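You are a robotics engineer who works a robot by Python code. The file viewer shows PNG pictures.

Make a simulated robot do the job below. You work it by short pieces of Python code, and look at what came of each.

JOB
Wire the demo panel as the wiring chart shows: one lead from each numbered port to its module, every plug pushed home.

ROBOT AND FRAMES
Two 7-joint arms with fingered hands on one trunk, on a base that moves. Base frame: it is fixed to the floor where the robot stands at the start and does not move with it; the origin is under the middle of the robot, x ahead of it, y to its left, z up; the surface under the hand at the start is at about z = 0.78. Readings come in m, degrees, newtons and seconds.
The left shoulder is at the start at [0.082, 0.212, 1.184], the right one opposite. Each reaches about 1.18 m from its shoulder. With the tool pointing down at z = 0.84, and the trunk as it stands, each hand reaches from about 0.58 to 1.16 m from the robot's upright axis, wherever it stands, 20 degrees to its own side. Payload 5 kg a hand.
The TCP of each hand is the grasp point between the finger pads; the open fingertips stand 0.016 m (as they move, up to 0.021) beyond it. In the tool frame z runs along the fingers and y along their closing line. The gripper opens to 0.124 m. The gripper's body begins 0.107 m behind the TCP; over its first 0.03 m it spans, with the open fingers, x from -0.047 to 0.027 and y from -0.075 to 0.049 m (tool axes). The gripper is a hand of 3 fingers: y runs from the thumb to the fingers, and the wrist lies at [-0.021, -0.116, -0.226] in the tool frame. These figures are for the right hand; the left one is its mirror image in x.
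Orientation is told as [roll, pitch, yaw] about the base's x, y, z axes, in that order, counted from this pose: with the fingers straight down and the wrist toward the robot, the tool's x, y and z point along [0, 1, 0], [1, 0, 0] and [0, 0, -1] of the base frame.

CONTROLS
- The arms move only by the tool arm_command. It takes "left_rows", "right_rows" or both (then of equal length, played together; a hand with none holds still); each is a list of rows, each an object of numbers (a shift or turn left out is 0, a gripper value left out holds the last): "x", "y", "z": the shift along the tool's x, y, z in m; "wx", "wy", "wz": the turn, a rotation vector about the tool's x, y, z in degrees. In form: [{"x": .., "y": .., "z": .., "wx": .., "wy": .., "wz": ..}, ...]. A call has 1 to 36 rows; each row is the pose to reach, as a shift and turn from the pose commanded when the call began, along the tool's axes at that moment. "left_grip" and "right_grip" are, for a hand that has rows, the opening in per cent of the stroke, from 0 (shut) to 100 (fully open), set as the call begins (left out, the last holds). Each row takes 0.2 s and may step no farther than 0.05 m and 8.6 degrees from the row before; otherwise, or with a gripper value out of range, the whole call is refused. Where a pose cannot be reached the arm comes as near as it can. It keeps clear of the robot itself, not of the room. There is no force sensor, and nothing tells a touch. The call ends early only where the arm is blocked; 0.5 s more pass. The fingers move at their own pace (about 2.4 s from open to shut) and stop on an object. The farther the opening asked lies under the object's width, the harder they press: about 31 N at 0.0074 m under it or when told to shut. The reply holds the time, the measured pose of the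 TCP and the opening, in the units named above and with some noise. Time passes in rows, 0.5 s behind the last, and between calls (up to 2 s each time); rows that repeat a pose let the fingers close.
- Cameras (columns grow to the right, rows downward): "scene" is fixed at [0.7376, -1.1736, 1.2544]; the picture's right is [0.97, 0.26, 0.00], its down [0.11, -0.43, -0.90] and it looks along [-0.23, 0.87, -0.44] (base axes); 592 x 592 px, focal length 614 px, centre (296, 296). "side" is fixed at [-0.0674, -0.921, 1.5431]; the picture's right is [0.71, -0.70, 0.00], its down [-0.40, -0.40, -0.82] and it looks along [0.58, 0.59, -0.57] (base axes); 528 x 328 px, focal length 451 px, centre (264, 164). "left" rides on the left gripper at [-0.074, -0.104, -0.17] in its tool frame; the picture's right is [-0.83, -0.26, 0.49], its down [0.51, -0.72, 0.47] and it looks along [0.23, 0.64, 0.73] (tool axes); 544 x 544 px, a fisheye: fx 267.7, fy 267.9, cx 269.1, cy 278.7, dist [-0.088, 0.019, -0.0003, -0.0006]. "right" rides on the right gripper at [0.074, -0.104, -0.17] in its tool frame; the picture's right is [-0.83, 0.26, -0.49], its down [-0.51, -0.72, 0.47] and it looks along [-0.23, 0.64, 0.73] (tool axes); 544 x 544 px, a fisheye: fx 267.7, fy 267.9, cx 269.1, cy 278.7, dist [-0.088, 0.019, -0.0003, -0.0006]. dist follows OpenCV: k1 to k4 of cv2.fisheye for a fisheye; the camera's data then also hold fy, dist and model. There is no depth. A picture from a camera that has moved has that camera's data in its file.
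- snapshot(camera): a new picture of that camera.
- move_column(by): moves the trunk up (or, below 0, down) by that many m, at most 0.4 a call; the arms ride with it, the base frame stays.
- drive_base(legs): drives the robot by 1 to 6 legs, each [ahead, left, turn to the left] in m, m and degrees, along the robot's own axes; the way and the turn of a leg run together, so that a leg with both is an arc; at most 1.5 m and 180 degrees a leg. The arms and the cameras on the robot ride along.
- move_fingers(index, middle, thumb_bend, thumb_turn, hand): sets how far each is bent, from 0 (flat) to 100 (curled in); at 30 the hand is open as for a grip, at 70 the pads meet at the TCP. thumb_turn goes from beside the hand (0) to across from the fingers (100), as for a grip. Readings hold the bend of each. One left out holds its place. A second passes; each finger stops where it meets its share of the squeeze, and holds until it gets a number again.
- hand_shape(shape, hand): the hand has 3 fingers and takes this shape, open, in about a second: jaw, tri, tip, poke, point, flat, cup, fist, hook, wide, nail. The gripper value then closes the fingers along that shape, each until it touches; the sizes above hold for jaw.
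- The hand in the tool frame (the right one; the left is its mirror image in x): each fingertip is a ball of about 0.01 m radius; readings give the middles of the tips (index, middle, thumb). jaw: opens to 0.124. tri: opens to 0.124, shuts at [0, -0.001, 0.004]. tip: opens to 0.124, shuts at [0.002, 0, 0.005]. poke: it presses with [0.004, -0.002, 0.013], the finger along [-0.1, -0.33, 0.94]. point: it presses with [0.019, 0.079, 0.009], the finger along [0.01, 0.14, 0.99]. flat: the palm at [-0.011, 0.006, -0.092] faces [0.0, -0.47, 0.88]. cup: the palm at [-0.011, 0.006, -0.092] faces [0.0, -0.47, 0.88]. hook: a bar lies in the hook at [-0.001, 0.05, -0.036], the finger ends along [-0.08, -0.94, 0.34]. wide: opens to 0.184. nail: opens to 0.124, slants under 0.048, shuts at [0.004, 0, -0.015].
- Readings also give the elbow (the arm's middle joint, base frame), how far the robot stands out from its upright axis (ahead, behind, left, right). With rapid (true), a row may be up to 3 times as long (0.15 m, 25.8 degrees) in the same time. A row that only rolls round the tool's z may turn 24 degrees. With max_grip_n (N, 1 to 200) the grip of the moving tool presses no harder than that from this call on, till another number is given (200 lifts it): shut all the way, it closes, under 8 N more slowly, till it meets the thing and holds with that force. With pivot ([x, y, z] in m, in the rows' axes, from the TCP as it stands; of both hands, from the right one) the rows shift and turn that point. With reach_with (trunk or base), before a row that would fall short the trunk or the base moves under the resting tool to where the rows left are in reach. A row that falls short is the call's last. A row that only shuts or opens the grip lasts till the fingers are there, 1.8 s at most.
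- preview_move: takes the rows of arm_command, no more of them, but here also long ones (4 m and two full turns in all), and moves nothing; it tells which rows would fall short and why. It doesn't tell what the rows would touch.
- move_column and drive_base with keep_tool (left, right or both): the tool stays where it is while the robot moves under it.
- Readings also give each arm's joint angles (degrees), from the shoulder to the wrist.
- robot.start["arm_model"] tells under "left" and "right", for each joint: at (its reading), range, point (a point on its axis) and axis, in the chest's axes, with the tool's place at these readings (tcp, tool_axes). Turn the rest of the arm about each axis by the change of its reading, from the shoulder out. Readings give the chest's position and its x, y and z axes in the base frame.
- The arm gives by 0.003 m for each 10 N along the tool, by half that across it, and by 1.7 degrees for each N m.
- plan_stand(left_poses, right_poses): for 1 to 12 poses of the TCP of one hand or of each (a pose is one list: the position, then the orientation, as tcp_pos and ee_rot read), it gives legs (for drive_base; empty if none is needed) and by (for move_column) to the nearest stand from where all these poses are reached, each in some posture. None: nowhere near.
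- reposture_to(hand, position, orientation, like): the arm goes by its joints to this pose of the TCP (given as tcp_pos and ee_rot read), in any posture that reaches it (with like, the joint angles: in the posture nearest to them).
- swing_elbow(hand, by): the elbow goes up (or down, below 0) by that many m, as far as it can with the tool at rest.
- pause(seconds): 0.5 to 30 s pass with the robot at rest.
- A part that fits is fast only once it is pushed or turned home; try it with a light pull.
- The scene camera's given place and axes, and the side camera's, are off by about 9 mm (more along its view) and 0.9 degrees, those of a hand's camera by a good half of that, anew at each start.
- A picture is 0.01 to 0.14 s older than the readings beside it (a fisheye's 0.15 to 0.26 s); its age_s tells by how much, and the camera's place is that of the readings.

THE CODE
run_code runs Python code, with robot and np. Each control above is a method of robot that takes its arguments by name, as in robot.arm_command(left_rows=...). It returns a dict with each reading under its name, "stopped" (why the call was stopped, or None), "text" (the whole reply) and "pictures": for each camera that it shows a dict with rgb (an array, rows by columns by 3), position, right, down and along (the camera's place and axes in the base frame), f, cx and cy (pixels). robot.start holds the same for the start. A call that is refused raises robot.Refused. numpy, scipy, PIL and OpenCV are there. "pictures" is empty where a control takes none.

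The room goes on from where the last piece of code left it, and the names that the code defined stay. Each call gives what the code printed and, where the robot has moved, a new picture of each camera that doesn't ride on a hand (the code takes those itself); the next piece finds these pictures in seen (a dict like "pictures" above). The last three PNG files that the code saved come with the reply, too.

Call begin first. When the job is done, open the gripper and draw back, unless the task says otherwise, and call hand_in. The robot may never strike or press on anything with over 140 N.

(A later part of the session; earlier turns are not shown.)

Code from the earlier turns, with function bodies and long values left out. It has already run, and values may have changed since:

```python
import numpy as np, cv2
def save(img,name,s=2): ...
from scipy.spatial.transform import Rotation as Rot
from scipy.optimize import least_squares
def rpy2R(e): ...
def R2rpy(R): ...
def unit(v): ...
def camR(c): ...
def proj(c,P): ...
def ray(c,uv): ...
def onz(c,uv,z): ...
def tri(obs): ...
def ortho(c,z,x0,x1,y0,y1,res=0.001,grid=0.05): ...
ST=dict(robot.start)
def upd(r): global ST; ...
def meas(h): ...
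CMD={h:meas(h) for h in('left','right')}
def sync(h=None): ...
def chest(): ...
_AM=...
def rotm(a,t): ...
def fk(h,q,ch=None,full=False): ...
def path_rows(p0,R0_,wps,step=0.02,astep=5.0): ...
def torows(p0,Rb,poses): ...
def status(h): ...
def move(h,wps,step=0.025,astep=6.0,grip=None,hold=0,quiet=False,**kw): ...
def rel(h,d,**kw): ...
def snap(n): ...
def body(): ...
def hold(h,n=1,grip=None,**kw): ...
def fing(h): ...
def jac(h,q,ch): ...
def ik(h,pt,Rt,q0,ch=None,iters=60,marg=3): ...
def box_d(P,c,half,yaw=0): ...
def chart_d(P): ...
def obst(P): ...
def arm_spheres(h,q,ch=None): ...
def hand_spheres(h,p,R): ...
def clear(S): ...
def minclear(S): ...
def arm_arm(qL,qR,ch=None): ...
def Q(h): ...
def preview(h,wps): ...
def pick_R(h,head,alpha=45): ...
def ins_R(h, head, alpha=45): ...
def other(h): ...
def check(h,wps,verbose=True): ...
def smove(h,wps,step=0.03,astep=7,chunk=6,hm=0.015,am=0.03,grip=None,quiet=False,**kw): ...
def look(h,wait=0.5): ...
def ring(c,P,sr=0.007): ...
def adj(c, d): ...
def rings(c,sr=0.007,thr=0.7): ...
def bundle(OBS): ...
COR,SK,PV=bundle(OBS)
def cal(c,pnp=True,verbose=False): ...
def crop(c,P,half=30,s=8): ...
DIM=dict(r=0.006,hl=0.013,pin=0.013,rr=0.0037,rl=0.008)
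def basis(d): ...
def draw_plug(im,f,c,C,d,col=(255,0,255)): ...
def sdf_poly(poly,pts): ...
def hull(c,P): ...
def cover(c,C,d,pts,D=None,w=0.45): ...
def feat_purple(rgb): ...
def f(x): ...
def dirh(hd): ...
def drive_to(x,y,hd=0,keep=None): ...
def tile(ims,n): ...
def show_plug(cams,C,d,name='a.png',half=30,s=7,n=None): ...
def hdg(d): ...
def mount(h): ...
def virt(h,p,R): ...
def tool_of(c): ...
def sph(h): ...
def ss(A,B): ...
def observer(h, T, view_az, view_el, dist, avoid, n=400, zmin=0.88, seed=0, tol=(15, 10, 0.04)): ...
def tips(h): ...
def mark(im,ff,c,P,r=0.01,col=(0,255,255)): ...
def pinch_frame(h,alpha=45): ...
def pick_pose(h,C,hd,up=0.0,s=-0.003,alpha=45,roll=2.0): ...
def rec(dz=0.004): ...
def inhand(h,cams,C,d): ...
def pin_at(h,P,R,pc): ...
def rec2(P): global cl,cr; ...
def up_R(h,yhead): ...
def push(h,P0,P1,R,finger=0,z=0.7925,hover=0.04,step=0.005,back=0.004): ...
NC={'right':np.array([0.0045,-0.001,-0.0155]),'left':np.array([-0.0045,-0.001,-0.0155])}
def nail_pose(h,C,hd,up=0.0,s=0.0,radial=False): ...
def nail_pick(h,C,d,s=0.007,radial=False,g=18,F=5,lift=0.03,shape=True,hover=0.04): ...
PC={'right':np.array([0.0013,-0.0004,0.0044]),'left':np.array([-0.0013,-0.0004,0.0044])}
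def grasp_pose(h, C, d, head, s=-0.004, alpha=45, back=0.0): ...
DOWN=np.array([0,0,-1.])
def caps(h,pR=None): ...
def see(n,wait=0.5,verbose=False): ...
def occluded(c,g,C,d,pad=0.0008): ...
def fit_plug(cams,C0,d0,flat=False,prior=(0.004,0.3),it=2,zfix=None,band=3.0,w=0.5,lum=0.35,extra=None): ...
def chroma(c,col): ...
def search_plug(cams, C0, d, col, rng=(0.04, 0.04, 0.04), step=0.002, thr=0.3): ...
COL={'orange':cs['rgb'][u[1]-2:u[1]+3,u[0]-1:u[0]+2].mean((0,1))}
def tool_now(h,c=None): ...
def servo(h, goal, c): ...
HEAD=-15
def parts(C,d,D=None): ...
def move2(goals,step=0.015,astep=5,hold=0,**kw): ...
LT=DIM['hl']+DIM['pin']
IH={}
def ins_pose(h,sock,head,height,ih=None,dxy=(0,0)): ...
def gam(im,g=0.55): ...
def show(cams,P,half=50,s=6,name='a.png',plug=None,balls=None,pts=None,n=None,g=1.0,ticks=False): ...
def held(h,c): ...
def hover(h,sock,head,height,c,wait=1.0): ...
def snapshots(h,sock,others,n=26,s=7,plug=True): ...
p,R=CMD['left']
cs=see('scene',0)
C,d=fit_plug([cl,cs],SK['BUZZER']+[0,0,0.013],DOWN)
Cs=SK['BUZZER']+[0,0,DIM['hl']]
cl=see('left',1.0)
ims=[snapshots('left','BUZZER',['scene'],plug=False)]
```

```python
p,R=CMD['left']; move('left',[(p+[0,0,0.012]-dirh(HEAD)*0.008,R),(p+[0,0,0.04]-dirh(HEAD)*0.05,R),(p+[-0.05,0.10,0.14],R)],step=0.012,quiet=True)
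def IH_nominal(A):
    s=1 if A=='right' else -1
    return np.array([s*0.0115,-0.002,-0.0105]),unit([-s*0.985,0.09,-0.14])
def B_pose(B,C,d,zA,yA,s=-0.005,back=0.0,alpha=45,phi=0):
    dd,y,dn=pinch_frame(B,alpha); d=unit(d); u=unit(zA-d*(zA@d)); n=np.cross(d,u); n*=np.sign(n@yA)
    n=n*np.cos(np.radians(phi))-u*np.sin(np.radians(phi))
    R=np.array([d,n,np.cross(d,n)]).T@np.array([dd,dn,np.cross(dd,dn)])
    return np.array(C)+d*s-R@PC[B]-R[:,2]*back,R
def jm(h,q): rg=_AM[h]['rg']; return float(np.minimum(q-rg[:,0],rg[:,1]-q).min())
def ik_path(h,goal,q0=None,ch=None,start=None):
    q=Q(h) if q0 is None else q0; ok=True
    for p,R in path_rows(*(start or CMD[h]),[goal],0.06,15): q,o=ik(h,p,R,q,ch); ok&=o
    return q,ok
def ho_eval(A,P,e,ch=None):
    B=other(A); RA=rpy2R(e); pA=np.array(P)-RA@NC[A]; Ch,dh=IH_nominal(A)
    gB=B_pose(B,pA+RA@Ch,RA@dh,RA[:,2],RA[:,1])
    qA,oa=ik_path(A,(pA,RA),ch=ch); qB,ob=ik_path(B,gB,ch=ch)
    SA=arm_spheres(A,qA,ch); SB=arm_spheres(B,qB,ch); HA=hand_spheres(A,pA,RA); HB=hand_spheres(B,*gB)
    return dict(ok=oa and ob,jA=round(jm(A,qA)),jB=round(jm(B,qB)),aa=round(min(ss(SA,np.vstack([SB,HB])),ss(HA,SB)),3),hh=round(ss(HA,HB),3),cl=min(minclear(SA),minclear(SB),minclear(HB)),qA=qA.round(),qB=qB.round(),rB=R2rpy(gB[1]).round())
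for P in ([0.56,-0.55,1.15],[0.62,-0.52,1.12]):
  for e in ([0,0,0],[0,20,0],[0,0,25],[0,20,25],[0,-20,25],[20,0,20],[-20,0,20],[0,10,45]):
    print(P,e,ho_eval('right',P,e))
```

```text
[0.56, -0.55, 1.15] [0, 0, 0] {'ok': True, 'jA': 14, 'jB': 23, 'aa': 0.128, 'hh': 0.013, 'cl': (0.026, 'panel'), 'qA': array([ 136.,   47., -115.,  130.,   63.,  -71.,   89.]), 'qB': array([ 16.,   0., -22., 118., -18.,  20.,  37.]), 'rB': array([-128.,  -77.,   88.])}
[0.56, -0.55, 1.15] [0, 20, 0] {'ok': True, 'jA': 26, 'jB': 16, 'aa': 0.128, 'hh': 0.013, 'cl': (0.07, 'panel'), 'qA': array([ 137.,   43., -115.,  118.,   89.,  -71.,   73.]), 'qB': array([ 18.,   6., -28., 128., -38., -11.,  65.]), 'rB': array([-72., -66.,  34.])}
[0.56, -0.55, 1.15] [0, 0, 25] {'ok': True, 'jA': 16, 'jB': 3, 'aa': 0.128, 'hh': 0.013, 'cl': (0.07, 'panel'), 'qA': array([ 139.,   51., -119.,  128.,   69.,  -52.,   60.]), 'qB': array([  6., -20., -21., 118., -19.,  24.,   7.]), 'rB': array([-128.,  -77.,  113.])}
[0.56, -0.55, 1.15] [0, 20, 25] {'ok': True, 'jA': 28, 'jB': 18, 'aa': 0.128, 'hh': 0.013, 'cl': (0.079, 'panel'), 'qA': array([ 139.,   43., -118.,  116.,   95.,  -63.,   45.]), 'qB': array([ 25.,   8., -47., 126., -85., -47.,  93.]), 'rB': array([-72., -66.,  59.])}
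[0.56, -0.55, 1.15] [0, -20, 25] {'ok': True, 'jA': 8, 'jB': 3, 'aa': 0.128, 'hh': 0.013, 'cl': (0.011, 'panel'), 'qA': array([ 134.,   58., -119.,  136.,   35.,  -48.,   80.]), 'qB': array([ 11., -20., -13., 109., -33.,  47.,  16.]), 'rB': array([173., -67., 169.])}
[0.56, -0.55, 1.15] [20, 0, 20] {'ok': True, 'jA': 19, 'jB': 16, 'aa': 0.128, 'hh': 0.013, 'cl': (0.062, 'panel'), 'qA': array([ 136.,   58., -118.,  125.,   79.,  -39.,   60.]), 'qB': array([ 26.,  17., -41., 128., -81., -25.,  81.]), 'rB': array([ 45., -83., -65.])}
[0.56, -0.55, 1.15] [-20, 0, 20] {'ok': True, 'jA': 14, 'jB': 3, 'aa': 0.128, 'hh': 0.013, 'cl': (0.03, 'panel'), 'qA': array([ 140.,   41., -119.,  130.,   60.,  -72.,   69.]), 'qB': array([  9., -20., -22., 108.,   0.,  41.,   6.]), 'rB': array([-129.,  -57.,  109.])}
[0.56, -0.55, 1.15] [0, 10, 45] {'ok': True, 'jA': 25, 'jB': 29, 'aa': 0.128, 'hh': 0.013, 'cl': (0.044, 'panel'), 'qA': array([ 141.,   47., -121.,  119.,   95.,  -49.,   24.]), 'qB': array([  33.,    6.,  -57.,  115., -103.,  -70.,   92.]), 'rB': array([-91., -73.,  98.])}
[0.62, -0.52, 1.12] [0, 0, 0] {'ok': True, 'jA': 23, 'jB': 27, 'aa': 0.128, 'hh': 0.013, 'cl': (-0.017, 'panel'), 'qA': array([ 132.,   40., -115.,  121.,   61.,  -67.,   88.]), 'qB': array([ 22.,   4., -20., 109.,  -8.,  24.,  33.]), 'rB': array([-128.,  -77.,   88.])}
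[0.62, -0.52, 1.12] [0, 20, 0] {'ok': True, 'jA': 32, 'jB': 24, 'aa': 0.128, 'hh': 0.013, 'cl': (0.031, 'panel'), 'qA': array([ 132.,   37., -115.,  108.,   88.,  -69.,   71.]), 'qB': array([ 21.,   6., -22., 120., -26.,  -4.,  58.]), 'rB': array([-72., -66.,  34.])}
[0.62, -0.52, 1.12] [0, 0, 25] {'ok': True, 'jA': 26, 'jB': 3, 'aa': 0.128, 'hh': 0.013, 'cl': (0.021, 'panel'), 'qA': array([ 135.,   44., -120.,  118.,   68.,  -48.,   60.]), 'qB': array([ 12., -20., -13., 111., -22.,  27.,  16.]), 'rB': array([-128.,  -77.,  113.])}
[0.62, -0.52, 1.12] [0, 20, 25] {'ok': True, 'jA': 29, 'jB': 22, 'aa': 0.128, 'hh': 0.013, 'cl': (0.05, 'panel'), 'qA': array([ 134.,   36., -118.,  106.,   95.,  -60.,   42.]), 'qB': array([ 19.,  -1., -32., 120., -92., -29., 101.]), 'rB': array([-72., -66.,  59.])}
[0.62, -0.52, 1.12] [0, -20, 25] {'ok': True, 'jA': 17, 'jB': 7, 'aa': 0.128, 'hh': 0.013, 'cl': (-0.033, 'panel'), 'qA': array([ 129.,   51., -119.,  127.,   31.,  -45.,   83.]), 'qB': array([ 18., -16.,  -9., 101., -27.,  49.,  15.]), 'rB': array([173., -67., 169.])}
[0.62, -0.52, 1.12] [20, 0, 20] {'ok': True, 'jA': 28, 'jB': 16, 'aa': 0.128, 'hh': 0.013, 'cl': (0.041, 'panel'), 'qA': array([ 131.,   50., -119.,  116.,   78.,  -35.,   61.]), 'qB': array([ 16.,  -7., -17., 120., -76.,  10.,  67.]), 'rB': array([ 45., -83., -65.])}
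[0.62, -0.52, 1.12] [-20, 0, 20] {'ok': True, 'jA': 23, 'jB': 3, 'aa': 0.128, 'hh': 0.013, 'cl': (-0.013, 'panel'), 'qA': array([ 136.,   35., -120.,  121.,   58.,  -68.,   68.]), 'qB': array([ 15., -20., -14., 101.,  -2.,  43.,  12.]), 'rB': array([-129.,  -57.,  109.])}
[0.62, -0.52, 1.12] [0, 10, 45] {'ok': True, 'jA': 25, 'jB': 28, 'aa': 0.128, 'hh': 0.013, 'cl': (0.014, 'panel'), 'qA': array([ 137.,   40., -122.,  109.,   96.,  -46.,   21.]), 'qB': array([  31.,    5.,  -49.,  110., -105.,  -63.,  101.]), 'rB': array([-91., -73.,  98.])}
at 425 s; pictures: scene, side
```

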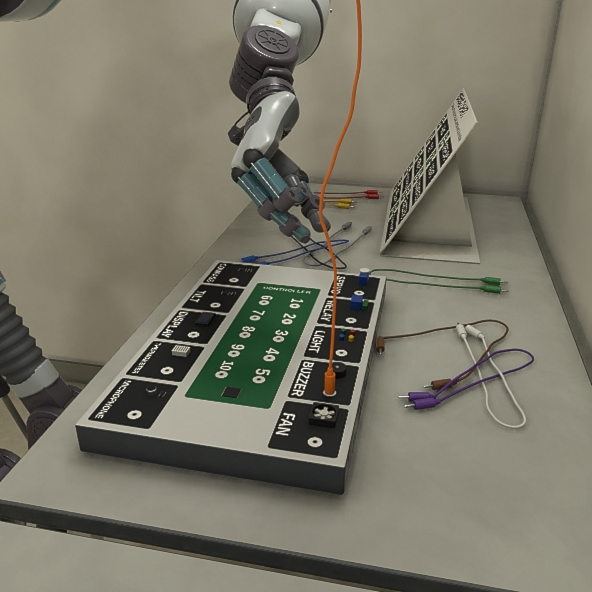

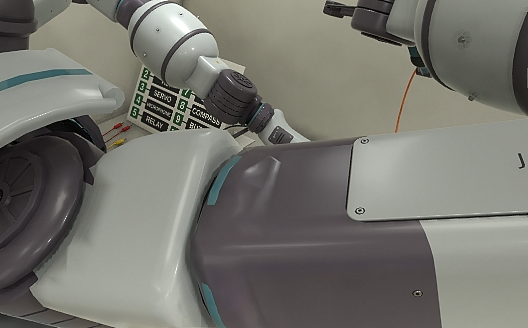

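```python
def ik_e(h,pt,Rt,q0,ez,ch=None,iters=40,marg=3):
    # IK that also holds the elbow height ez
    ch=ch or chest(); q=np.array(q0,float); rg=_AM[h]['rg']
    for i in range(iters):
        p,R,pts,ax=fk(h,q,ch,True); J=np.vstack([np.cross(ax,p-pts).T,ax.T*0.3,np.r_[np.cross(ax[:3],pts[3]-pts[:3])[:,2],0,0,0,0]*0.3])
        e=np.r_[pt-p,Rot.from_matrix(Rt@R.T).as_rotvec()*0.3,(ez-pts[3,2])*0.3]
        if np.linalg.norm(e)<5e-4: return q,True
        dq=np.degrees(np.linalg.solve(J.T@J+1e-4*np.eye(7),J.T@e)); m=np.abs(dq).max()
        if m>25: dq*=25/m
        q=np.clip(q+dq,rg[:,0]+marg,rg[:,1]-marg)
    return q,False
def ik_all(h,g,ch=None,ezs=(1.35,1.25,1.15,1.05)):
    out=[]
    for ez in ezs:
        for w in ([40,-50,40],[-40,50,100],[100,-50,-30],[-30,-40,100],[60,40,-20]):
            q,ok=ik_e(h,g[0],g[1],np.r_[100,40,-100,110,w],ez,ch)
            if ok and not any(np.abs(q-o[1]).max()<5 for o in out): out.append((ez,q))
    return out
for P,e in (([0.6,-0.53,1.12],[0,20,0]),([0.6,-0.53,1.12],[0,40,0]),([0.6,-0.53,1.12],[0,40,-25]),([0.6,-0.53,1.12],[20,40,0]),([0.6,-0.53,1.12],[-20,40,0])):
    RA=rpy2R(e); pA=np.array(P)-RA@NC['right']; Ch,dh=IH_nominal('right'); gB=B_pose('left',pA+RA@Ch,RA@dh,RA[:,2],RA[:,1])
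    print(e,'A',ik_path('right',(pA,RA))[0].round(),'B rpy',R2rpy(gB[1]).round())
    for ez,q in ik_all('left',gB): print('   ',ez,q.round(),minclear(arm_spheres('left',q)))
status('left'); status('right')
```

```text
[0, 20, 0] A [ 133.   39. -115.  112.   88.  -69.   72.] B rpy [-72. -66.  34.]
    1.35 [ 117.   22. -142.  122.  -48. -104.  159.] (0.131, 'panel')
    1.35 [ 117.   22. -142.  122.  132.  104.  -21.] (0.131, 'panel')
    1.25 [ 102.   33. -124.  122.  -58.  -89.  148.] (0.131, 'panel')
    1.25 [ 102.   33. -124.  122.  122.   89.  -32.] (0.131, 'panel')
    1.15 [  85.   40. -104.  122.  -64.  -75.  140.] (0.131, 'panel')
    1.15 [  85.   40. -104.  122.  115.   75.  -40.] (0.131, 'panel')
    1.05 [ 65.  40. -81. 122. -70. -59. 133.] (0.107, 'panel')
    1.05 [ 65.  40. -81. 122. 110.  59. -47.] (0.107, 'panel')
[0, 40, 0] A [ 130.   34. -115.   98.  109.  -77.   57.] B rpy [-55. -48.  20.]
    1.35 [ 117.   31. -130.  130.  -31.  -87.  157.] (0.207, 'panel')
    1.35 [ 117.   31. -130.  130.  149.   87.  -23.] (0.207, 'panel')
    1.25 [ 101.   39. -113.  130.  -36.  -78.  143.] (0.207, 'panel')
    1.25 [ 101.   39. -113.  130.  144.   78.  -37.] (0.207, 'panel')
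    1.15 [ 83.  42. -94. 130. -38. -69. 131.] (0.194, 'panel')
    1.15 [ 83.  42. -94. 130. 142.  69. -49.] (0.194, 'panel')
    1.05 [ 64.  40. -73. 130. -38. -60. 117.] (0.152, 'panel')
    1.05 [ 64.  40. -73. 130. 142.  60. -63.] (0.152, 'panel')
[0, 40, -25] A [ 128.   38. -111.  101.  106.  -79.   83.] B rpy [-55. -48.  -5.]
    1.35 [ 118.   42. -130.  122.  123.   53.   -5.] (0.207, 'panel')
    1.25 [ 100.   49. -108.  122.  -56.  -40.  163.] (0.207, 'panel')
    1.25 [ 100.   49. -108.  122.  124.   40.  -17.] (0.207, 'panel')
    1.15 [ 78.  50. -83. 122. -49. -28. 147.] (0.199, 'panel')
    1.15 [ 78.  50. -83. 122. 131.  28. -33.] (0.199, 'panel')
    1.05 [ 58.  45. -58. 122. -28. -18. 116.] (0.161, 'panel')
    1.05 [ 58.  45. -59. 122. 152.  18. -64.] (0.161, 'panel')
[20, 40, 0] A [ 127.   43. -112.  102.  112.  -66.   64.] B rpy [-32. -49. -10.]
    1.35 [ 117.   41. -124.  130.  -32.  -59.  141.] (0.252, 'panel')
    1.35 [ 117.   41. -124.  130.  148.   59.  -39.] (0.252, 'panel')
    1.25 [  99.   47. -104.  130.  -28.  -52.  125.] (0.252, 'panel')
    1.25 [  99.   47. -104.  130.  152.   52.  -55.] (0.252, 'panel')
    1.15 [ 80.  47. -81. 130. -22. -45. 108.] (0.225, 'panel')
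    1.15 [ 80.  47. -81. 130. 158.  45. -72.] (0.225, 'panel')
    1.05 [ 61.  43. -60. 130. -13. -41.  87.] (0.183, 'panel')
[-20, 40, 0] A [ 132.   25. -118.   96.  104.  -86.   50.] B rpy [-73. -39.  45.]
    1.35 [ 116.   18. -134.  127.  159.  112.   -6.] (0.176, 'panel')
    1.25 [ 103.   27. -119.  127.  -33. -104.  158.] (0.176, 'panel')
    1.25 [ 103.   27. -119.  127.  147.  104.  -22.] (0.176, 'panel')
    1.15 [  87.   32. -103.  127.  -41.  -95.  146.] (0.175, 'panel')
    1.15 [  87.   32. -103.  127.  139.   95.  -34.] (0.175, 'panel')
    1.05 [ 69.  33. -84. 127. -48. -84. 134.] (0.132, 'panel')
    1.05 [ 69.  33. -84. 127. 132.  84. -46.] (0.132, 'panel')
left p [ 0.5519 -0.4754  0.9896] rpy [45.2, -5.2, -103.3] w 0.0264 q [115.5, 45.0, -121.4, 126.7, 10.2, -19.8, 21.7] elb [0.363, 0.0779, 1.3409]
right p [ 0.6164 -0.6306  1.2674] rpy [0.2, -30.1, 0.1] w 0.0048 q [142.1, 59.8, -113.7, 135.7, 37.0, -69.7, 89.8] elb [0.2283, -1.0571, 1.4508]
at 425 s; pictures: none, as the robot has not moved
```

```python
def jpath(h,qg,goal=None,n=None):
    q0=Q(h); n=n or max(2,int(np.abs(qg-q0).max()/10)+1); ch=chest(); W=[]
    p0,R0_=fk(h,q0,ch); p1,R1=fk(h,qg,ch); dp0=CMD[h][0]-p0; dp1=(goal[0]-p1) if goal else dp0*0
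    for i in range(1,n+1):
        t=i/n; p,R=fk(h,q0+(qg-q0)*t,ch); W.append((p+dp0*(1-t)+dp1*t,R))
    if goal: W[-1]=goal
    return W
def best_q(h,g,ez=None,ch=None):
    ez=ez or float(np.clip(ST[h+'_elbow'][2],1.2,1.36)); c=ik_all(h,g,ch,(ez,)) or ik_all(h,g,ch)
    c=[(np.abs(q-Q(h))[4:].sum()+(80 if q[5]>0 else 0)+max(0,20-jm(h,q))*5,q) for e,q in c]
    return min(c,key=lambda t:t[0])[1] if c else None
def jmove(h,g,ez=None,**kw):
    q=best_q(h,g,ez)
    if q is None: print('no IK'); return False
    return smove(h,jpath(h,q,g),**kw)
def A_pose(A,P,yaw=0):
    s=1 if A=='right' else -1; RA=rotm([0,0,1],np.radians(yaw))@rpy2R([20*s,40,0]); return np.array(P)-RA@NC[A],RA
gA=A_pose('right',[0.58,-0.56,1.15]); smove('right',[gA],step=0.015,astep=5)
Ch,dh=IH_nominal('right'); pA,RA=gA; C=pA+RA@Ch; d=RA@dh
hold('left',1,20,max_grip_n=6)
gB=B_pose('left',C,d,RA[:,2],RA[:,1],back=0.07)
q=best_q('left',gB); print(q); W=jpath('left',q,gB); print(np.array([w[0] for w in W]))
check('left',W)
```

```text
right p [ 0.5697 -0.5556  1.1383] rpy [20.3, 40.0, 0.0] w 0.0047 q [128.3, 47.4, -109.8, 105.2, 112.4, -69.6, 64.5] elb [0.3306, -0.9936, 1.4272]
   arm (0.275, 'wall') hand (0.267, 'panel') aa 0.13
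[ 114.8359   48.7076 -113.185   140.5075  -21.9321  -58.8958  128.3406]
[[ 0.5507 -0.4743  0.9976]
 [ 0.55   -0.475   1.0081]
 [ 0.5495 -0.4767  1.0204]
 [ 0.5492 -0.4792  1.0347]
 [ 0.5488 -0.4824  1.0508]
 [ 0.5484 -0.4859  1.069 ]
 [ 0.5478 -0.4896  1.0893]
 [ 0.5468 -0.4931  1.1118]
 [ 0.5452 -0.496   1.1363]
 [ 0.5427 -0.4979  1.1628]
 [ 0.5392 -0.4985  1.1911]]
{'hand': (0.164, 'panel'), 'arm': (0.255, 'lwall'), 'aa': 0.033, 'ok': True, 'q': array([ 75.,  50., -71., 141., -10., -51.,  96.])}
at 429 s; pictures: scene, side
```

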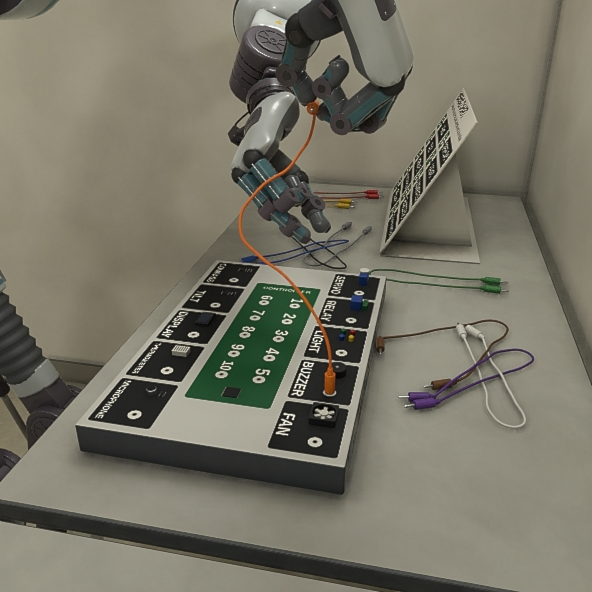

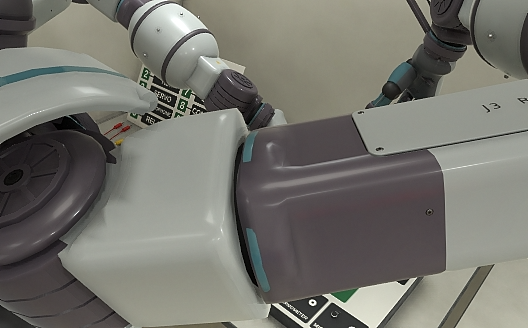

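```python
rel('left',[-0.02,0.08,0.0],quiet=True)
keep=dict(CMD)
drive_to(-0.17,-0.47,keep='both'); status('left'); status('right'); print([(meas(h)[0]-keep[h][0]).round(4) for h in keep])
pA,RA=CMD['right']; C=pA+RA@Ch; d=RA@dh
gB=B_pose('left',C,d,RA[:,2],RA[:,1],back=0.07); g0=(gB[0]+[-0.03,0.08,0],gB[1])
print(jmove('left',g0)); print(smove('left',[gB]))
cl=see('left',1.0,True); cr=see('right',0,True); cs=see('scene',0)
pA,RA=tool_of(cr); C=pA+RA@Ch; d=RA@dh
save(np.hstack([cl['rgb'],cr['rgb']]),'b.png',1.4)
C,d=fit_plug([cl,cr,cs],C,d); print(inhand('right',[cr],C,d)); show([cl,cr,cs],C,32,7,plug=(C,d),g=0.7)
```

```text
base [-0.1722, -0.4698, -0.1] None
left p [ 0.527  -0.3973  0.9892] rpy [45.1, -5.2, -103.3] w 0.0264 q [124.2, 48.9, -130.2, 113.8, 14.6, -0.1, 17.8] elb [0.2103, 0.083, 1.375]
right p [ 0.5656 -0.5567  1.1374] rpy [19.8, 39.6, -0.2] w 0.005 q [125.3, 36.3, -108.0, 83.9, 115.9, -72.9, 54.6] elb [0.2658, -0.9384, 1.4132]
[array([-0.0045, -0.0028,  0.0004]), array([-0.0048,  0.0022,  0.0004])]
left p [ 0.5052 -0.4147  1.1915] rpy [-32.5, -49.6, -10.2] w 0.0264 q [72.4, 59.9, -60.7, 130.1, -3.8, -29.7, 95.6] elb [0.1032, 0.1375, 1.1653]
   arm (0.219, 'lwall') hand (0.319, 'panel') aa 0.146
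True
left p [ 0.5314 -0.4951  1.1916] rpy [-32.5, -49.7, -9.8] w 0.0264 q [75.8, 48.1, -64.1, 125.6, -3.5, -36.9, 91.6] elb [0.1707, 0.0747, 1.1355]
   arm (0.264, 'panel') hand (0.319, 'panel') aa 0.07
True
left pnp 2 [-0.6 -0.4  0.2] [ 0.02 -0.01  0.01] 0.13
right pnp 8 [-1.9 -0.1 -0.5] [ 0.01 -0.07  0.01] 0.11
(array([ 0.0114, -0.0059, -0.0128]), array([-0.8893,  0.267 , -0.3714]))
at 442 s; pictures: scene, side, b.png, a.png
```

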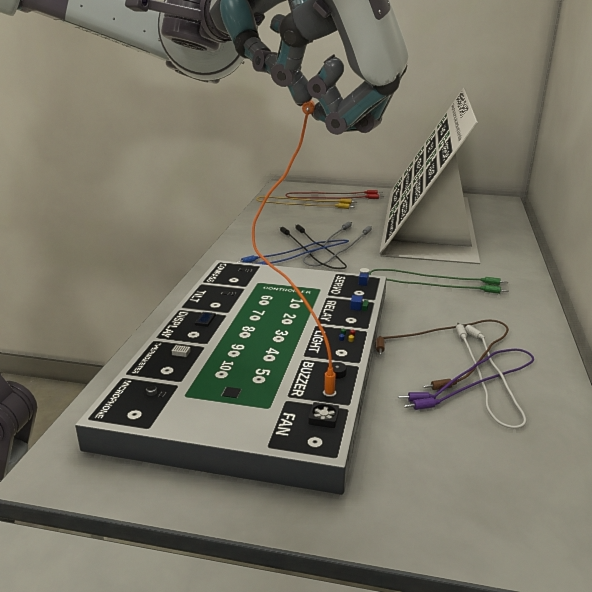

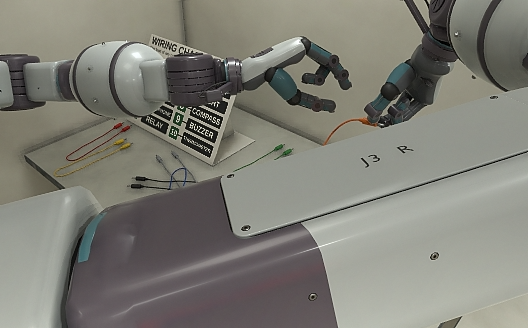

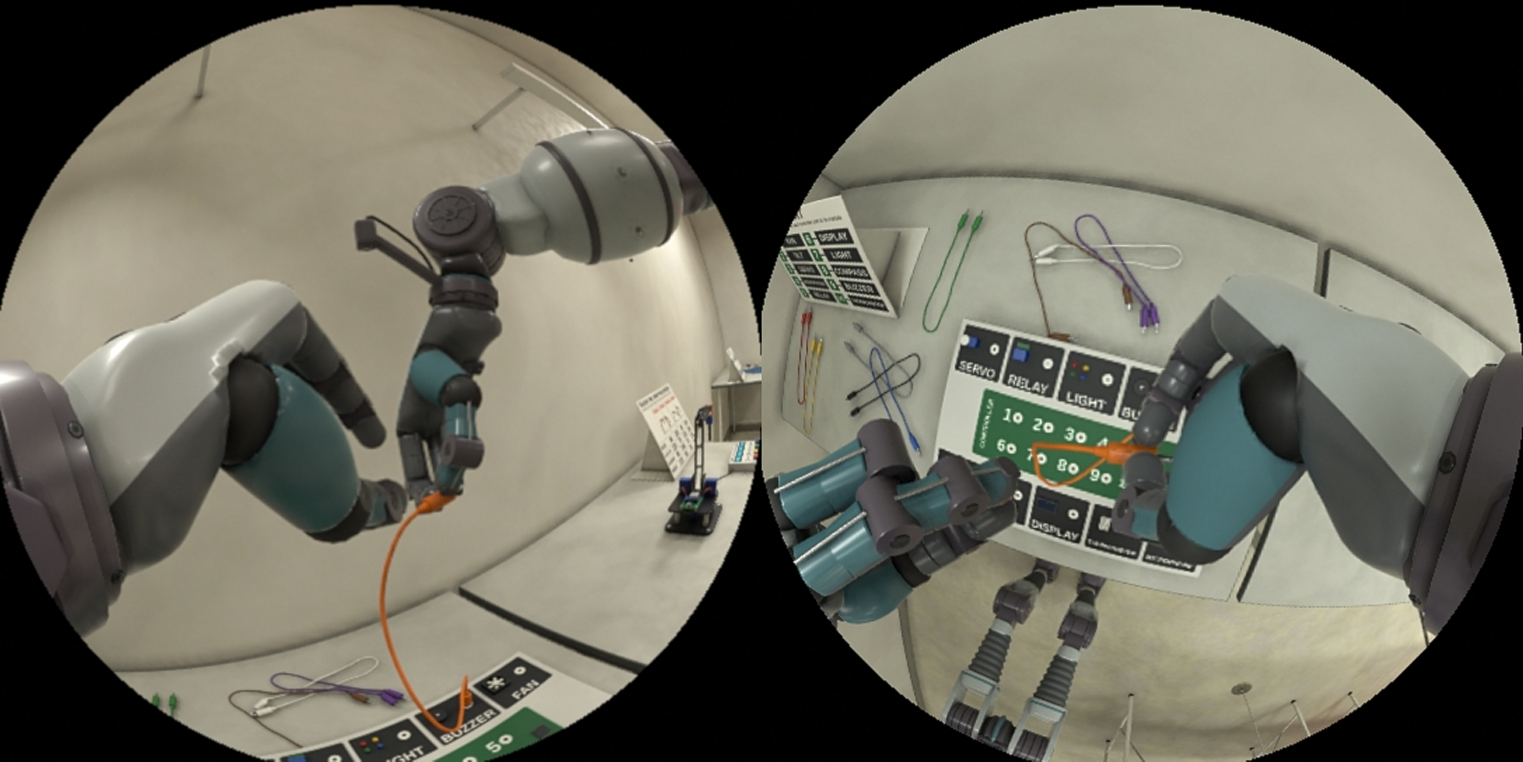

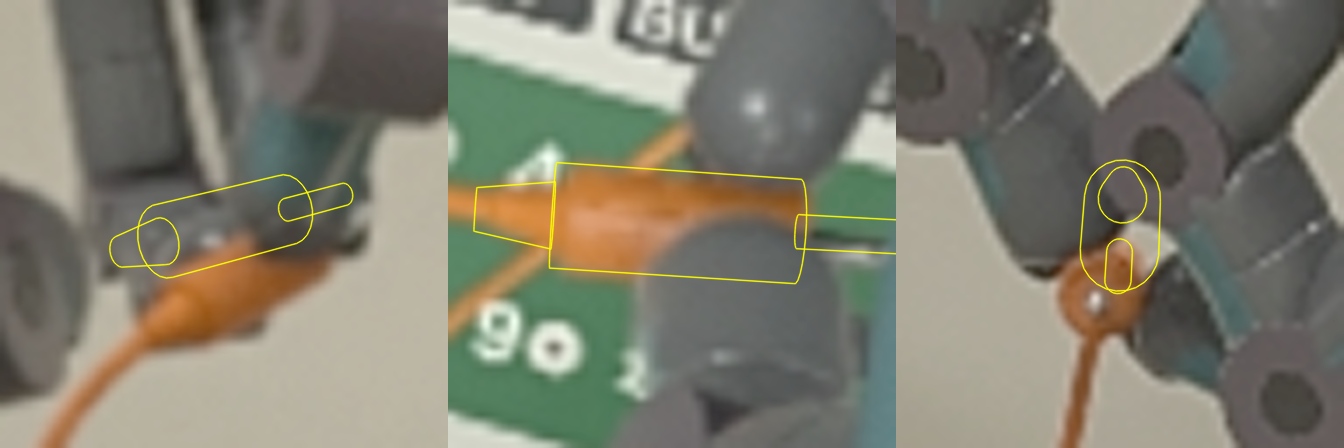

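```python
def colfeat(rgb,lum):
    x=rgb.astype(float); n=x.mean(-1)+25
    return np.stack([(x[...,0]-x[...,1])/n*100,(x[...,2]-x[...,1])/n*100,x.mean(-1)*lum],-1)
def fit_col(cams,C0,d0,col,prior=(0.006,0.4),ws=(3,1.5,0.8,0.5),lum=0.1,tol=0.55,extra=None,flat=False,zfix=None,dbg=False):
    C0=np.array(C0,float); C=C0.copy(); d=unit(d0); K=colfeat(np.array(COL[col]),lum); G=colfeat(np.array([110.,108,100]),lum)
    for w in ws:
        dat=[]
        for c in cams:
            u=proj(c,C)[0]; R_=int(0.025*c['f']/np.linalg.norm(C-c['position'])+4*w+3)
            g=np.mgrid[-R_:R_+1,-R_:R_+1].reshape(2,-1).T+np.round(u).astype(int); H,W=c['rgb'].shape[:2]
            g=g[(g[:,0]>=0)&(g[:,0]<W)&(g[:,1]>=0)&(g[:,1]<H)]
            if len(g)<20: continue
            S=np.minimum(*[sdf_poly(hull(c,p),g) for p in parts(C,d)[:2]]); m=S<2+4*w; g=g[m]; S=S[m]
            if len(g)<20: continue
            X=colfeat(c['rgb'][g[:,1],g[:,0]],lum); v=K-G; L=np.linalg.norm(v); t=(X-G)@v/L**2; off=np.linalg.norm(X-G-np.outer(t,v),axis=1)/L
            core=(t>0.5)&(off<tol); top=np.median(t[core]) if core.sum()>5 else 1.0
            y=np.clip((t/top-0.15)/0.7,0,1)*np.clip((tol+0.15-off)/0.15,0,1)
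            oc=occluded(c,g.astype(float),C,d,pad=0.001); wt=np.where(oc&(y<0.8),0.0,1.0)
            dat.append((c,g.astype(float),y,wt))
        _,e1,e2=basis(d); Cb,db=C.copy(),d.copy()
        def un(x):
            Cn=Cb+x[:3]; dn=unit(db+x[3]*30*e1+x[4]*30*e2)
            if flat: dn=unit(dn*[1,1,0])
            if zfix: Cn[2]=zfix
            return Cn,dn
        def f(x):
            Cn,dn=un(x); o=[]
            for c,g,y,wt in dat:
                cv=cover(c,Cn,dn,g,w=w); o.append(wt*(np.maximum(cv[0],cv[1])-y)/0.5)
            if extra: o.append(extra(Cn,dn))
            return np.concatenate(o+[(Cn-C0)/prior[0],(dn-unit(d0))/prior[1],x*1.0])
        s=least_squares(f,np.zeros(5),x_scale=0.001,loss='soft_l1',max_nfev=20); C,d=un(s.x)
    return C,d
cd=see('side',0)
C,d=fit_col([cl,cr,cs],pA+RA@Ch,RA@dh,'orange'); print(inhand('right',[cr],C,d)); fing('right'); show([cl,cr,cs,cd],C,28,7,plug=(C,d),g=0.7,n=4)
```

```text
(array([ 0.0093, -0.0019, -0.0045]), array([-0.8546,  0.1465, -0.4981]))
nail 0.005 [74.0, 100.0, 50.0, 100.0] [[0.0053, 0.0117, -0.0133], [-0.0129, -0.0023, -0.0688], [0.0026, -0.0143, -0.0162]]
at 442 s; pictures: a.png
```

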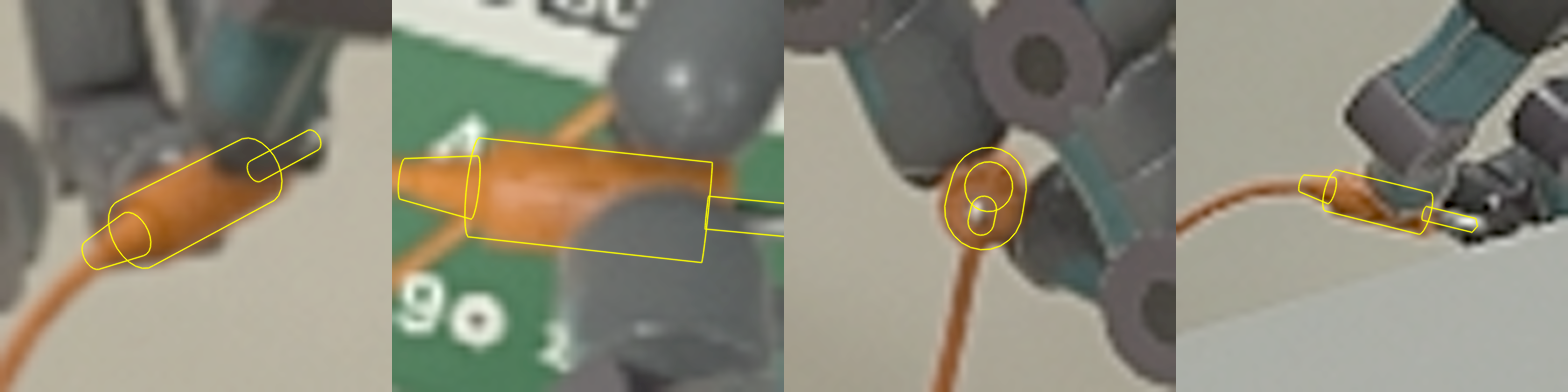

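```python
pA,RA=tool_of(cr)
gB=lambda back:B_pose('left',C,d,RA[:,2],RA[:,1],back=back)
print(R2rpy(gB(0)[1]))
smove('left',[gB(0.06)],step=0.015)
print(preview('left',[gB(0.0)]))
move('left',[gB(0.025)],step=0.008,hold=1)
cl=see('left',1.0,True); cr=see('right',0,True); cs=see('scene',0); cd=see('side',0)
C,d=fit_col([cl,cr,cs,cd],C,d,'orange',ws=(1.5,0.8,0.5)); print(inhand('right',[cr],C,d)); show([cl,cr,cs,cd],C,36,5,plug=(C,d),g=0.7,n=4)
```

```text
[-56.0464 -51.6095  24.6749]
left p [ 0.518  -0.5041  1.1662] rpy [-56.1, -51.7, 24.7] w 0.0264 q [56.0, 36.2, -54.9, 128.1, -33.4, -52.5, 103.3] elb [0.1347, 0.0016, 1.0042]
   arm (0.16, 'panel') hand (0.244, 'panel') aa 0.081
(True, 'every row is in reach\nleft fingertips at the last pose, as now bent (base frame): [[0.579, -0.537, 1.162], [0.522, -0.498, 1.155], [0.553, -0.546, 1.127]]')
left p [ 0.544  -0.5235  1.1548] rpy [-56.1, -51.8, 24.7] w 0.0264 q [56.9, 32.8, -55.6, 123.1, -35.0, -50.7, 103.9] elb [0.1488, -0.0246, 0.994]
   err mm [-0.3  2.2  0.9] deg 0.19
right pnp 4 [-1.8 -0.  -0.5] [ 0.   -0.07  0.  ] 0.14
(array([ 0.0073, -0.0003, -0.0038]), array([-0.8639,  0.2001, -0.4622]))
at 446 s; pictures: scene, side, a.png
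```

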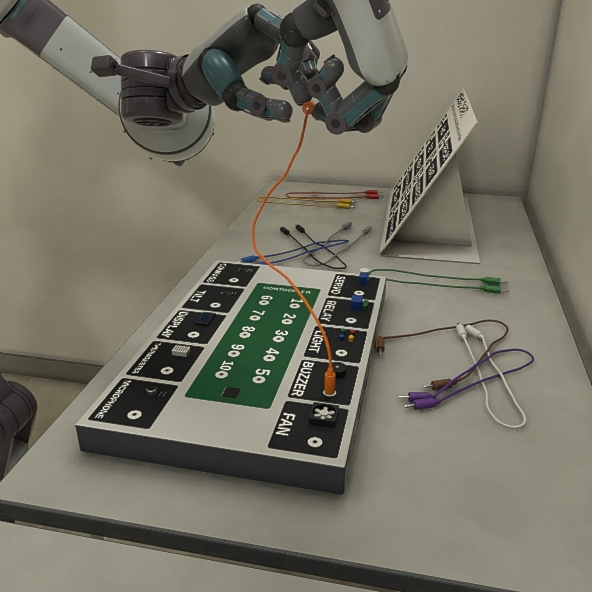

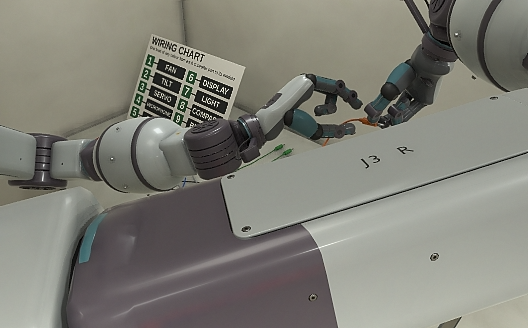

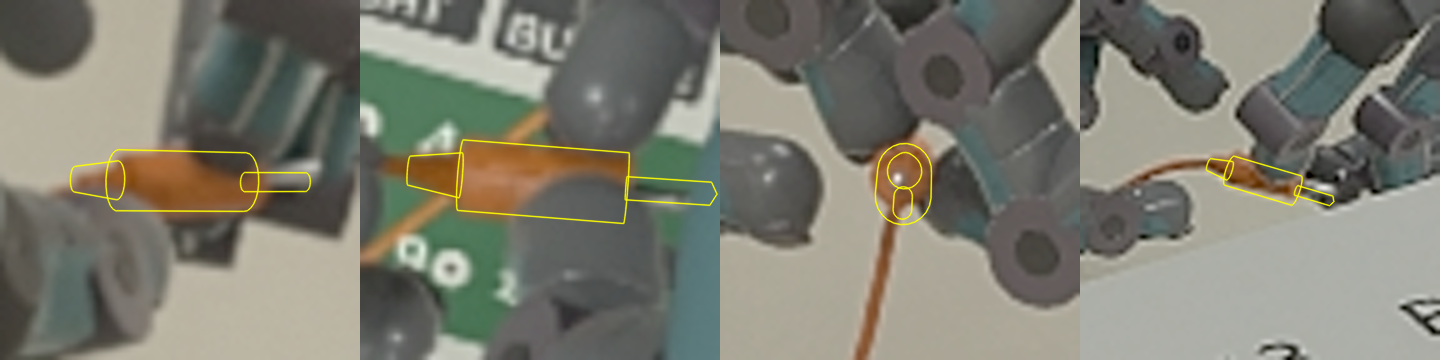

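```python
def clicks(cams,P,half,s,pts,n=None):
    n=n or len(cams); W=2*half*s; obs=[]
    for x,y in pts:
        i=int(y//W)*n+int(x//W); _,_,inv=crop(cams[i],P,half,s); obs.append((cams[i],inv((x%W,y%W))))
    return obs
def tip_extra(obs,sig=0.3,s_=None):
    return lambda C,d: np.concatenate([(proj(c,C+d*(LT-0.0008 if s_ is None else s_))[0]-uv)/sig*2.5 for c,uv in obs])
obs=clicks([cl,cr,cs,cd],C,36,5,[(318,165),(901,178),(1331,197)]); print(tri(obs))
C,d=fit_col([cl,cr,cs,cd],C,d,'orange',ws=(0.8,0.5),extra=tip_extra(obs)); print(inhand('right',[cr],C,d))
show([cl,cr,cs,cd],C,28,7,plug=(C,d),g=0.7,n=4)
g=gB(0); print(R2rpy(g[1]))
SA=caps('right',tool_of(cr)); print('finger gap open',ss(SA,caps('left',g)))
```

```text
(array([ 0.5718, -0.5763,  1.1457]), [1.0, 2.5, 0.9])
(array([ 0.0072, -0.0008, -0.0043]), array([-0.8401,  0.1302, -0.5266]))
[-58.9801 -50.6771  27.4229]
finger gap open 0.004664412360326274
at 446 s; pictures: a.png
```

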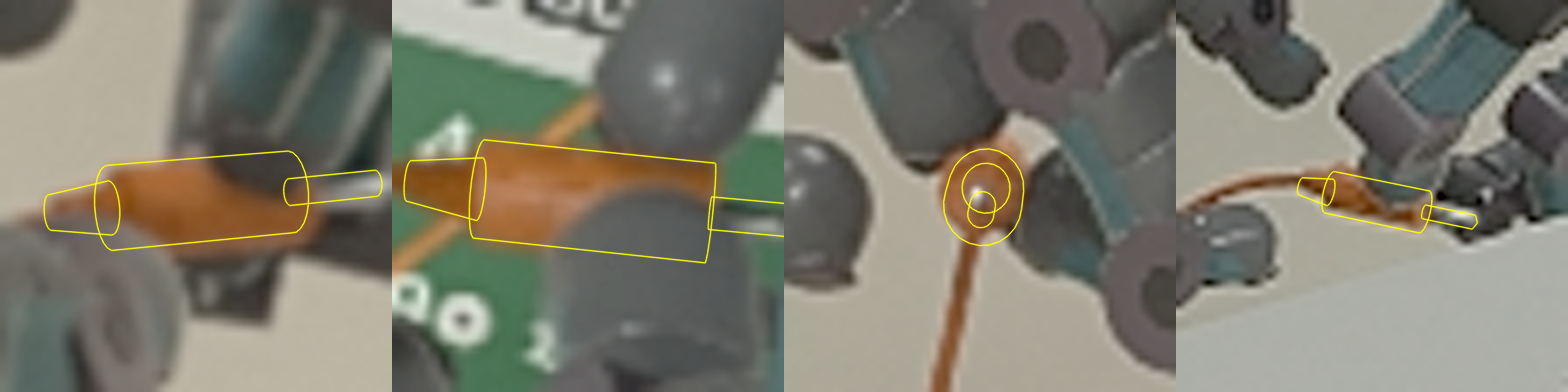

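```python
move('left',[gB(0.012),gB(0)],step=0.005,hold=1)
cl=see('left',1.0,True); cr=see('right',0,True); cs=see('scene',0); cd=see('side',0)
C,d=fit_col([cl,cr,cs,cd],C,d,'orange',ws=(0.8,0.5),prior=(0.002,0.05)); print('A',inhand('right',[cr],C,d),'B',inhand('left',[cl],C,d))
print('err',(gB(0)[0]-tool_of(cl)[0])*1000, (gB(0)[0]-meas('left')[0])*1000)
show([cl,cr,cs,cd],C,36,5,plug=(C,d),g=0.7,n=4,balls=tips('left')[[0,2]])
```

```text
left p [ 0.5629 -0.541   1.1437] rpy [-59.2, -50.9, 27.6] w 0.0264 q [56.4, 29.5, -55.6, 119.0, -38.4, -49.5, 106.9] elb [0.1545, -0.0475, 0.9798]
   err mm [-0.1  0.9  0.2] deg 0.26
right pnp 2 [-1.9 -0.1 -0.4] [ 0.01 -0.06  0.01] 0.1
A (array([ 0.007 , -0.0001, -0.0037]), array([-0.8128,  0.2251, -0.5374])) B (array([-0.0062, -0.0013,  0.0087]), array([-0.6299, -0.0726,  0.7733]))
err [-0.9276 -2.0206  0.5014] [-0.6102 -1.4157 -0.961 ]
at 449 s; pictures: scene, side, a.png
```

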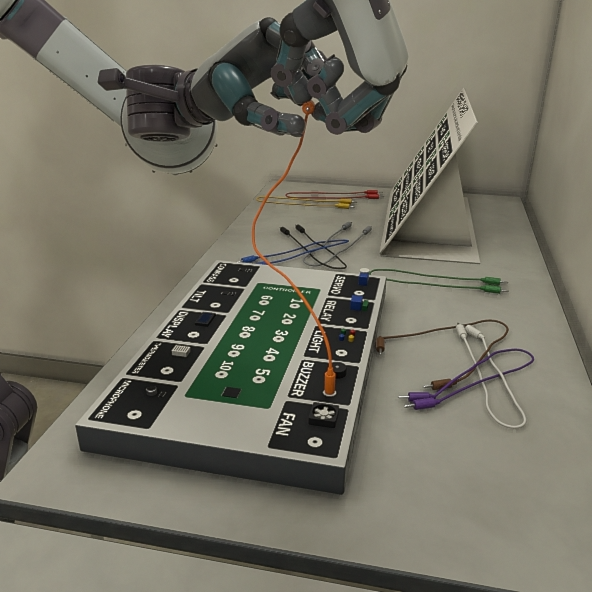

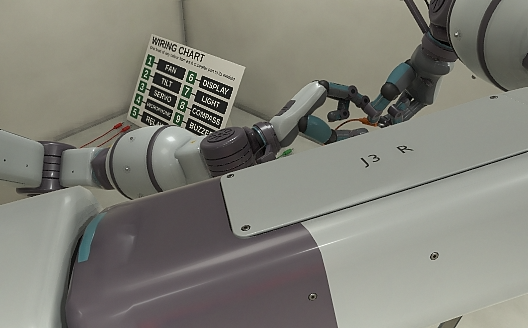

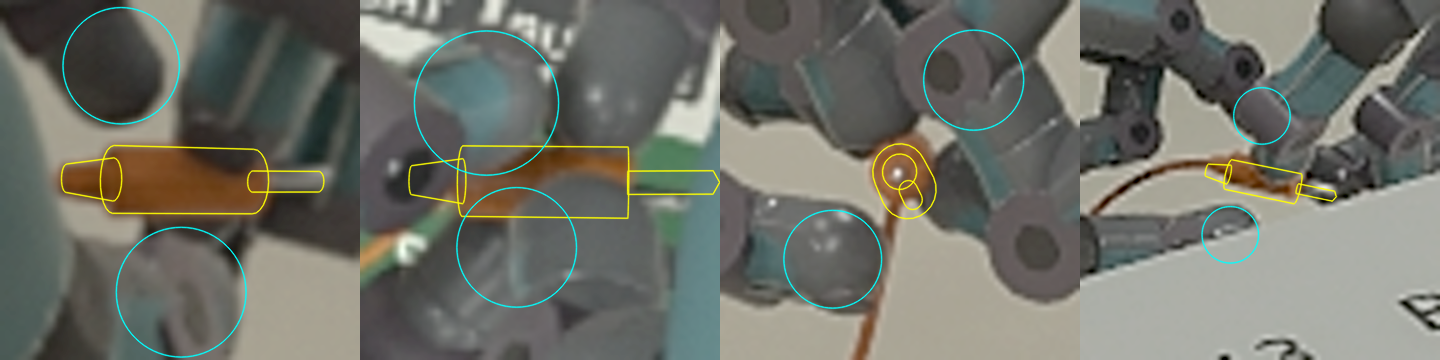

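```python
hold('left',1,13,max_grip_n=6); hold('left',1,0,max_grip_n=6); hold('left',2); fing('left')
ims=[]
def rec3():
    global cl,cr,cs
    cl=see('left',0.5); cr=see('right',0); cs=see('scene',0)
    ims.append(np.vstack([gam(crop(c,C,36,5)[0],0.7) for c in (cl,cs)]))
rec3()
if ST['left_width']>0.002:
    hold('right',1,17,max_grip_n=5); hold('right',1); fing('left'); rec3()
    p,R=CMD['right']; move('right',[(p+d*0.02,R),(p+d*0.05-R[:,2]*0.01,R)],step=0.008,quiet=True); fing('left'); rec3()
save(np.hstack(ims),'a.png',1)
```

```text
tip 0.0047 [66.0, 100.0, 68.0, 100.0] [[-0.0027, 0.0128, 0.0059], [0.0133, -0.0048, -0.0688], [0.0005, -0.015, 0.0036]]
tip 0.0048 [66.0, 100.0, 68.0, 100.0] [[-0.0027, 0.0128, 0.0059], [0.0127, -0.0016, -0.0716], [0.0005, -0.015, 0.0036]]
tip 0.0048 [66.0, 100.0, 68.0, 100.0] [[-0.0027, 0.0128, 0.0059], [0.0127, -0.0016, -0.0716], [0.0005, -0.015, 0.0036]]
at 457 s; pictures: scene, side, a.png
```

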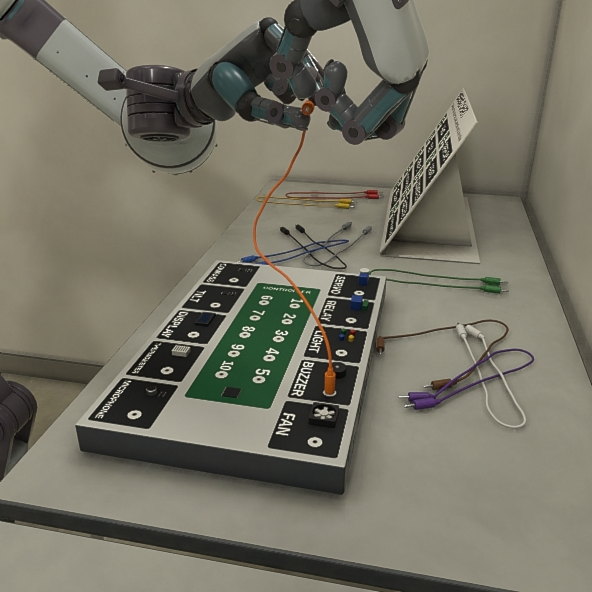

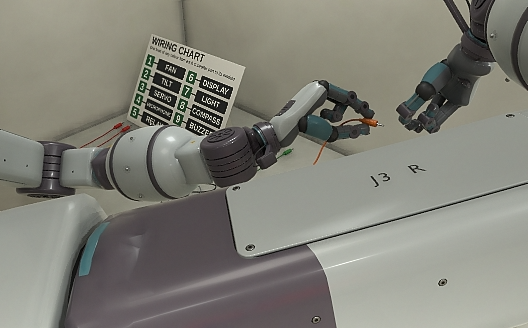

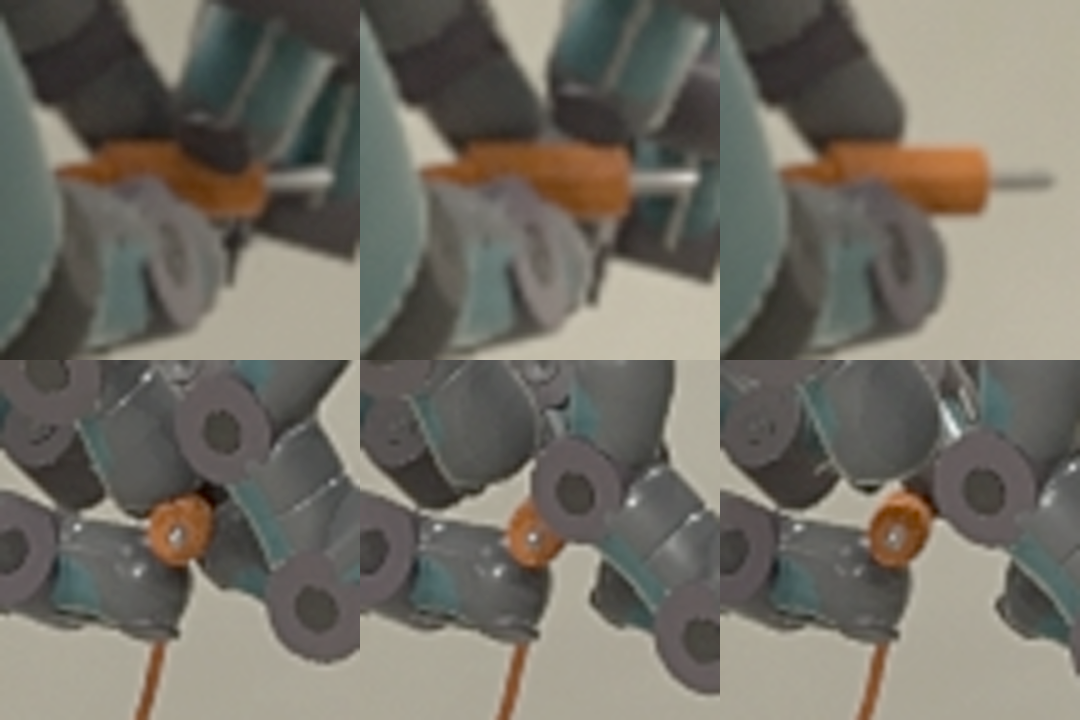

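```python
IH['left']=inhand('left',[cl],*fit_col([cl,cr,cs],C,d,'orange',ws=(0.8,0.5),prior=(0.002,0.05))); print(IH['left'])
p,R=CMD['right']; smove('right',[(p+[0,-0.08,0.02],R),([0.55,-0.85,1.15],rpy2R([0,0,0]))],quiet=True)
HEAD=-15
g=ins_pose('left','9',HEAD,0.2,dxy=(0.06,0))
print(jmove('left',g,ez=1.25,step=0.02,astep=6)); fing('left')
cl=see('left'); cr=see('right',0); save(np.hstack([cl['rgb'],cr['rgb']]),'b.png',1.3)
```

```text
(array([-0.0069, -0.001 ,  0.0072]), array([-0.6603, -0.1859,  0.7276]))
left p [ 0.5249 -0.5257  1.0607] rpy [42.5, -11.0, -102.6] w 0.0047 q [133.3, 32.7, -134.5, 113.3, -52.0, -8.6, 105.1] elb [0.2661, -0.0203, 1.4649]
   arm (0.316, 'panel') hand (0.226, 'panel') aa 0.248
True
tip 0.0047 [66.0, 100.0, 68.0, 100.0] [[-0.0027, 0.0128, 0.0059], [0.0127, -0.0016, -0.0716], [-0.0016, -0.0149, 0.0043]]
at 467 s; pictures: scene, side, b.png
```

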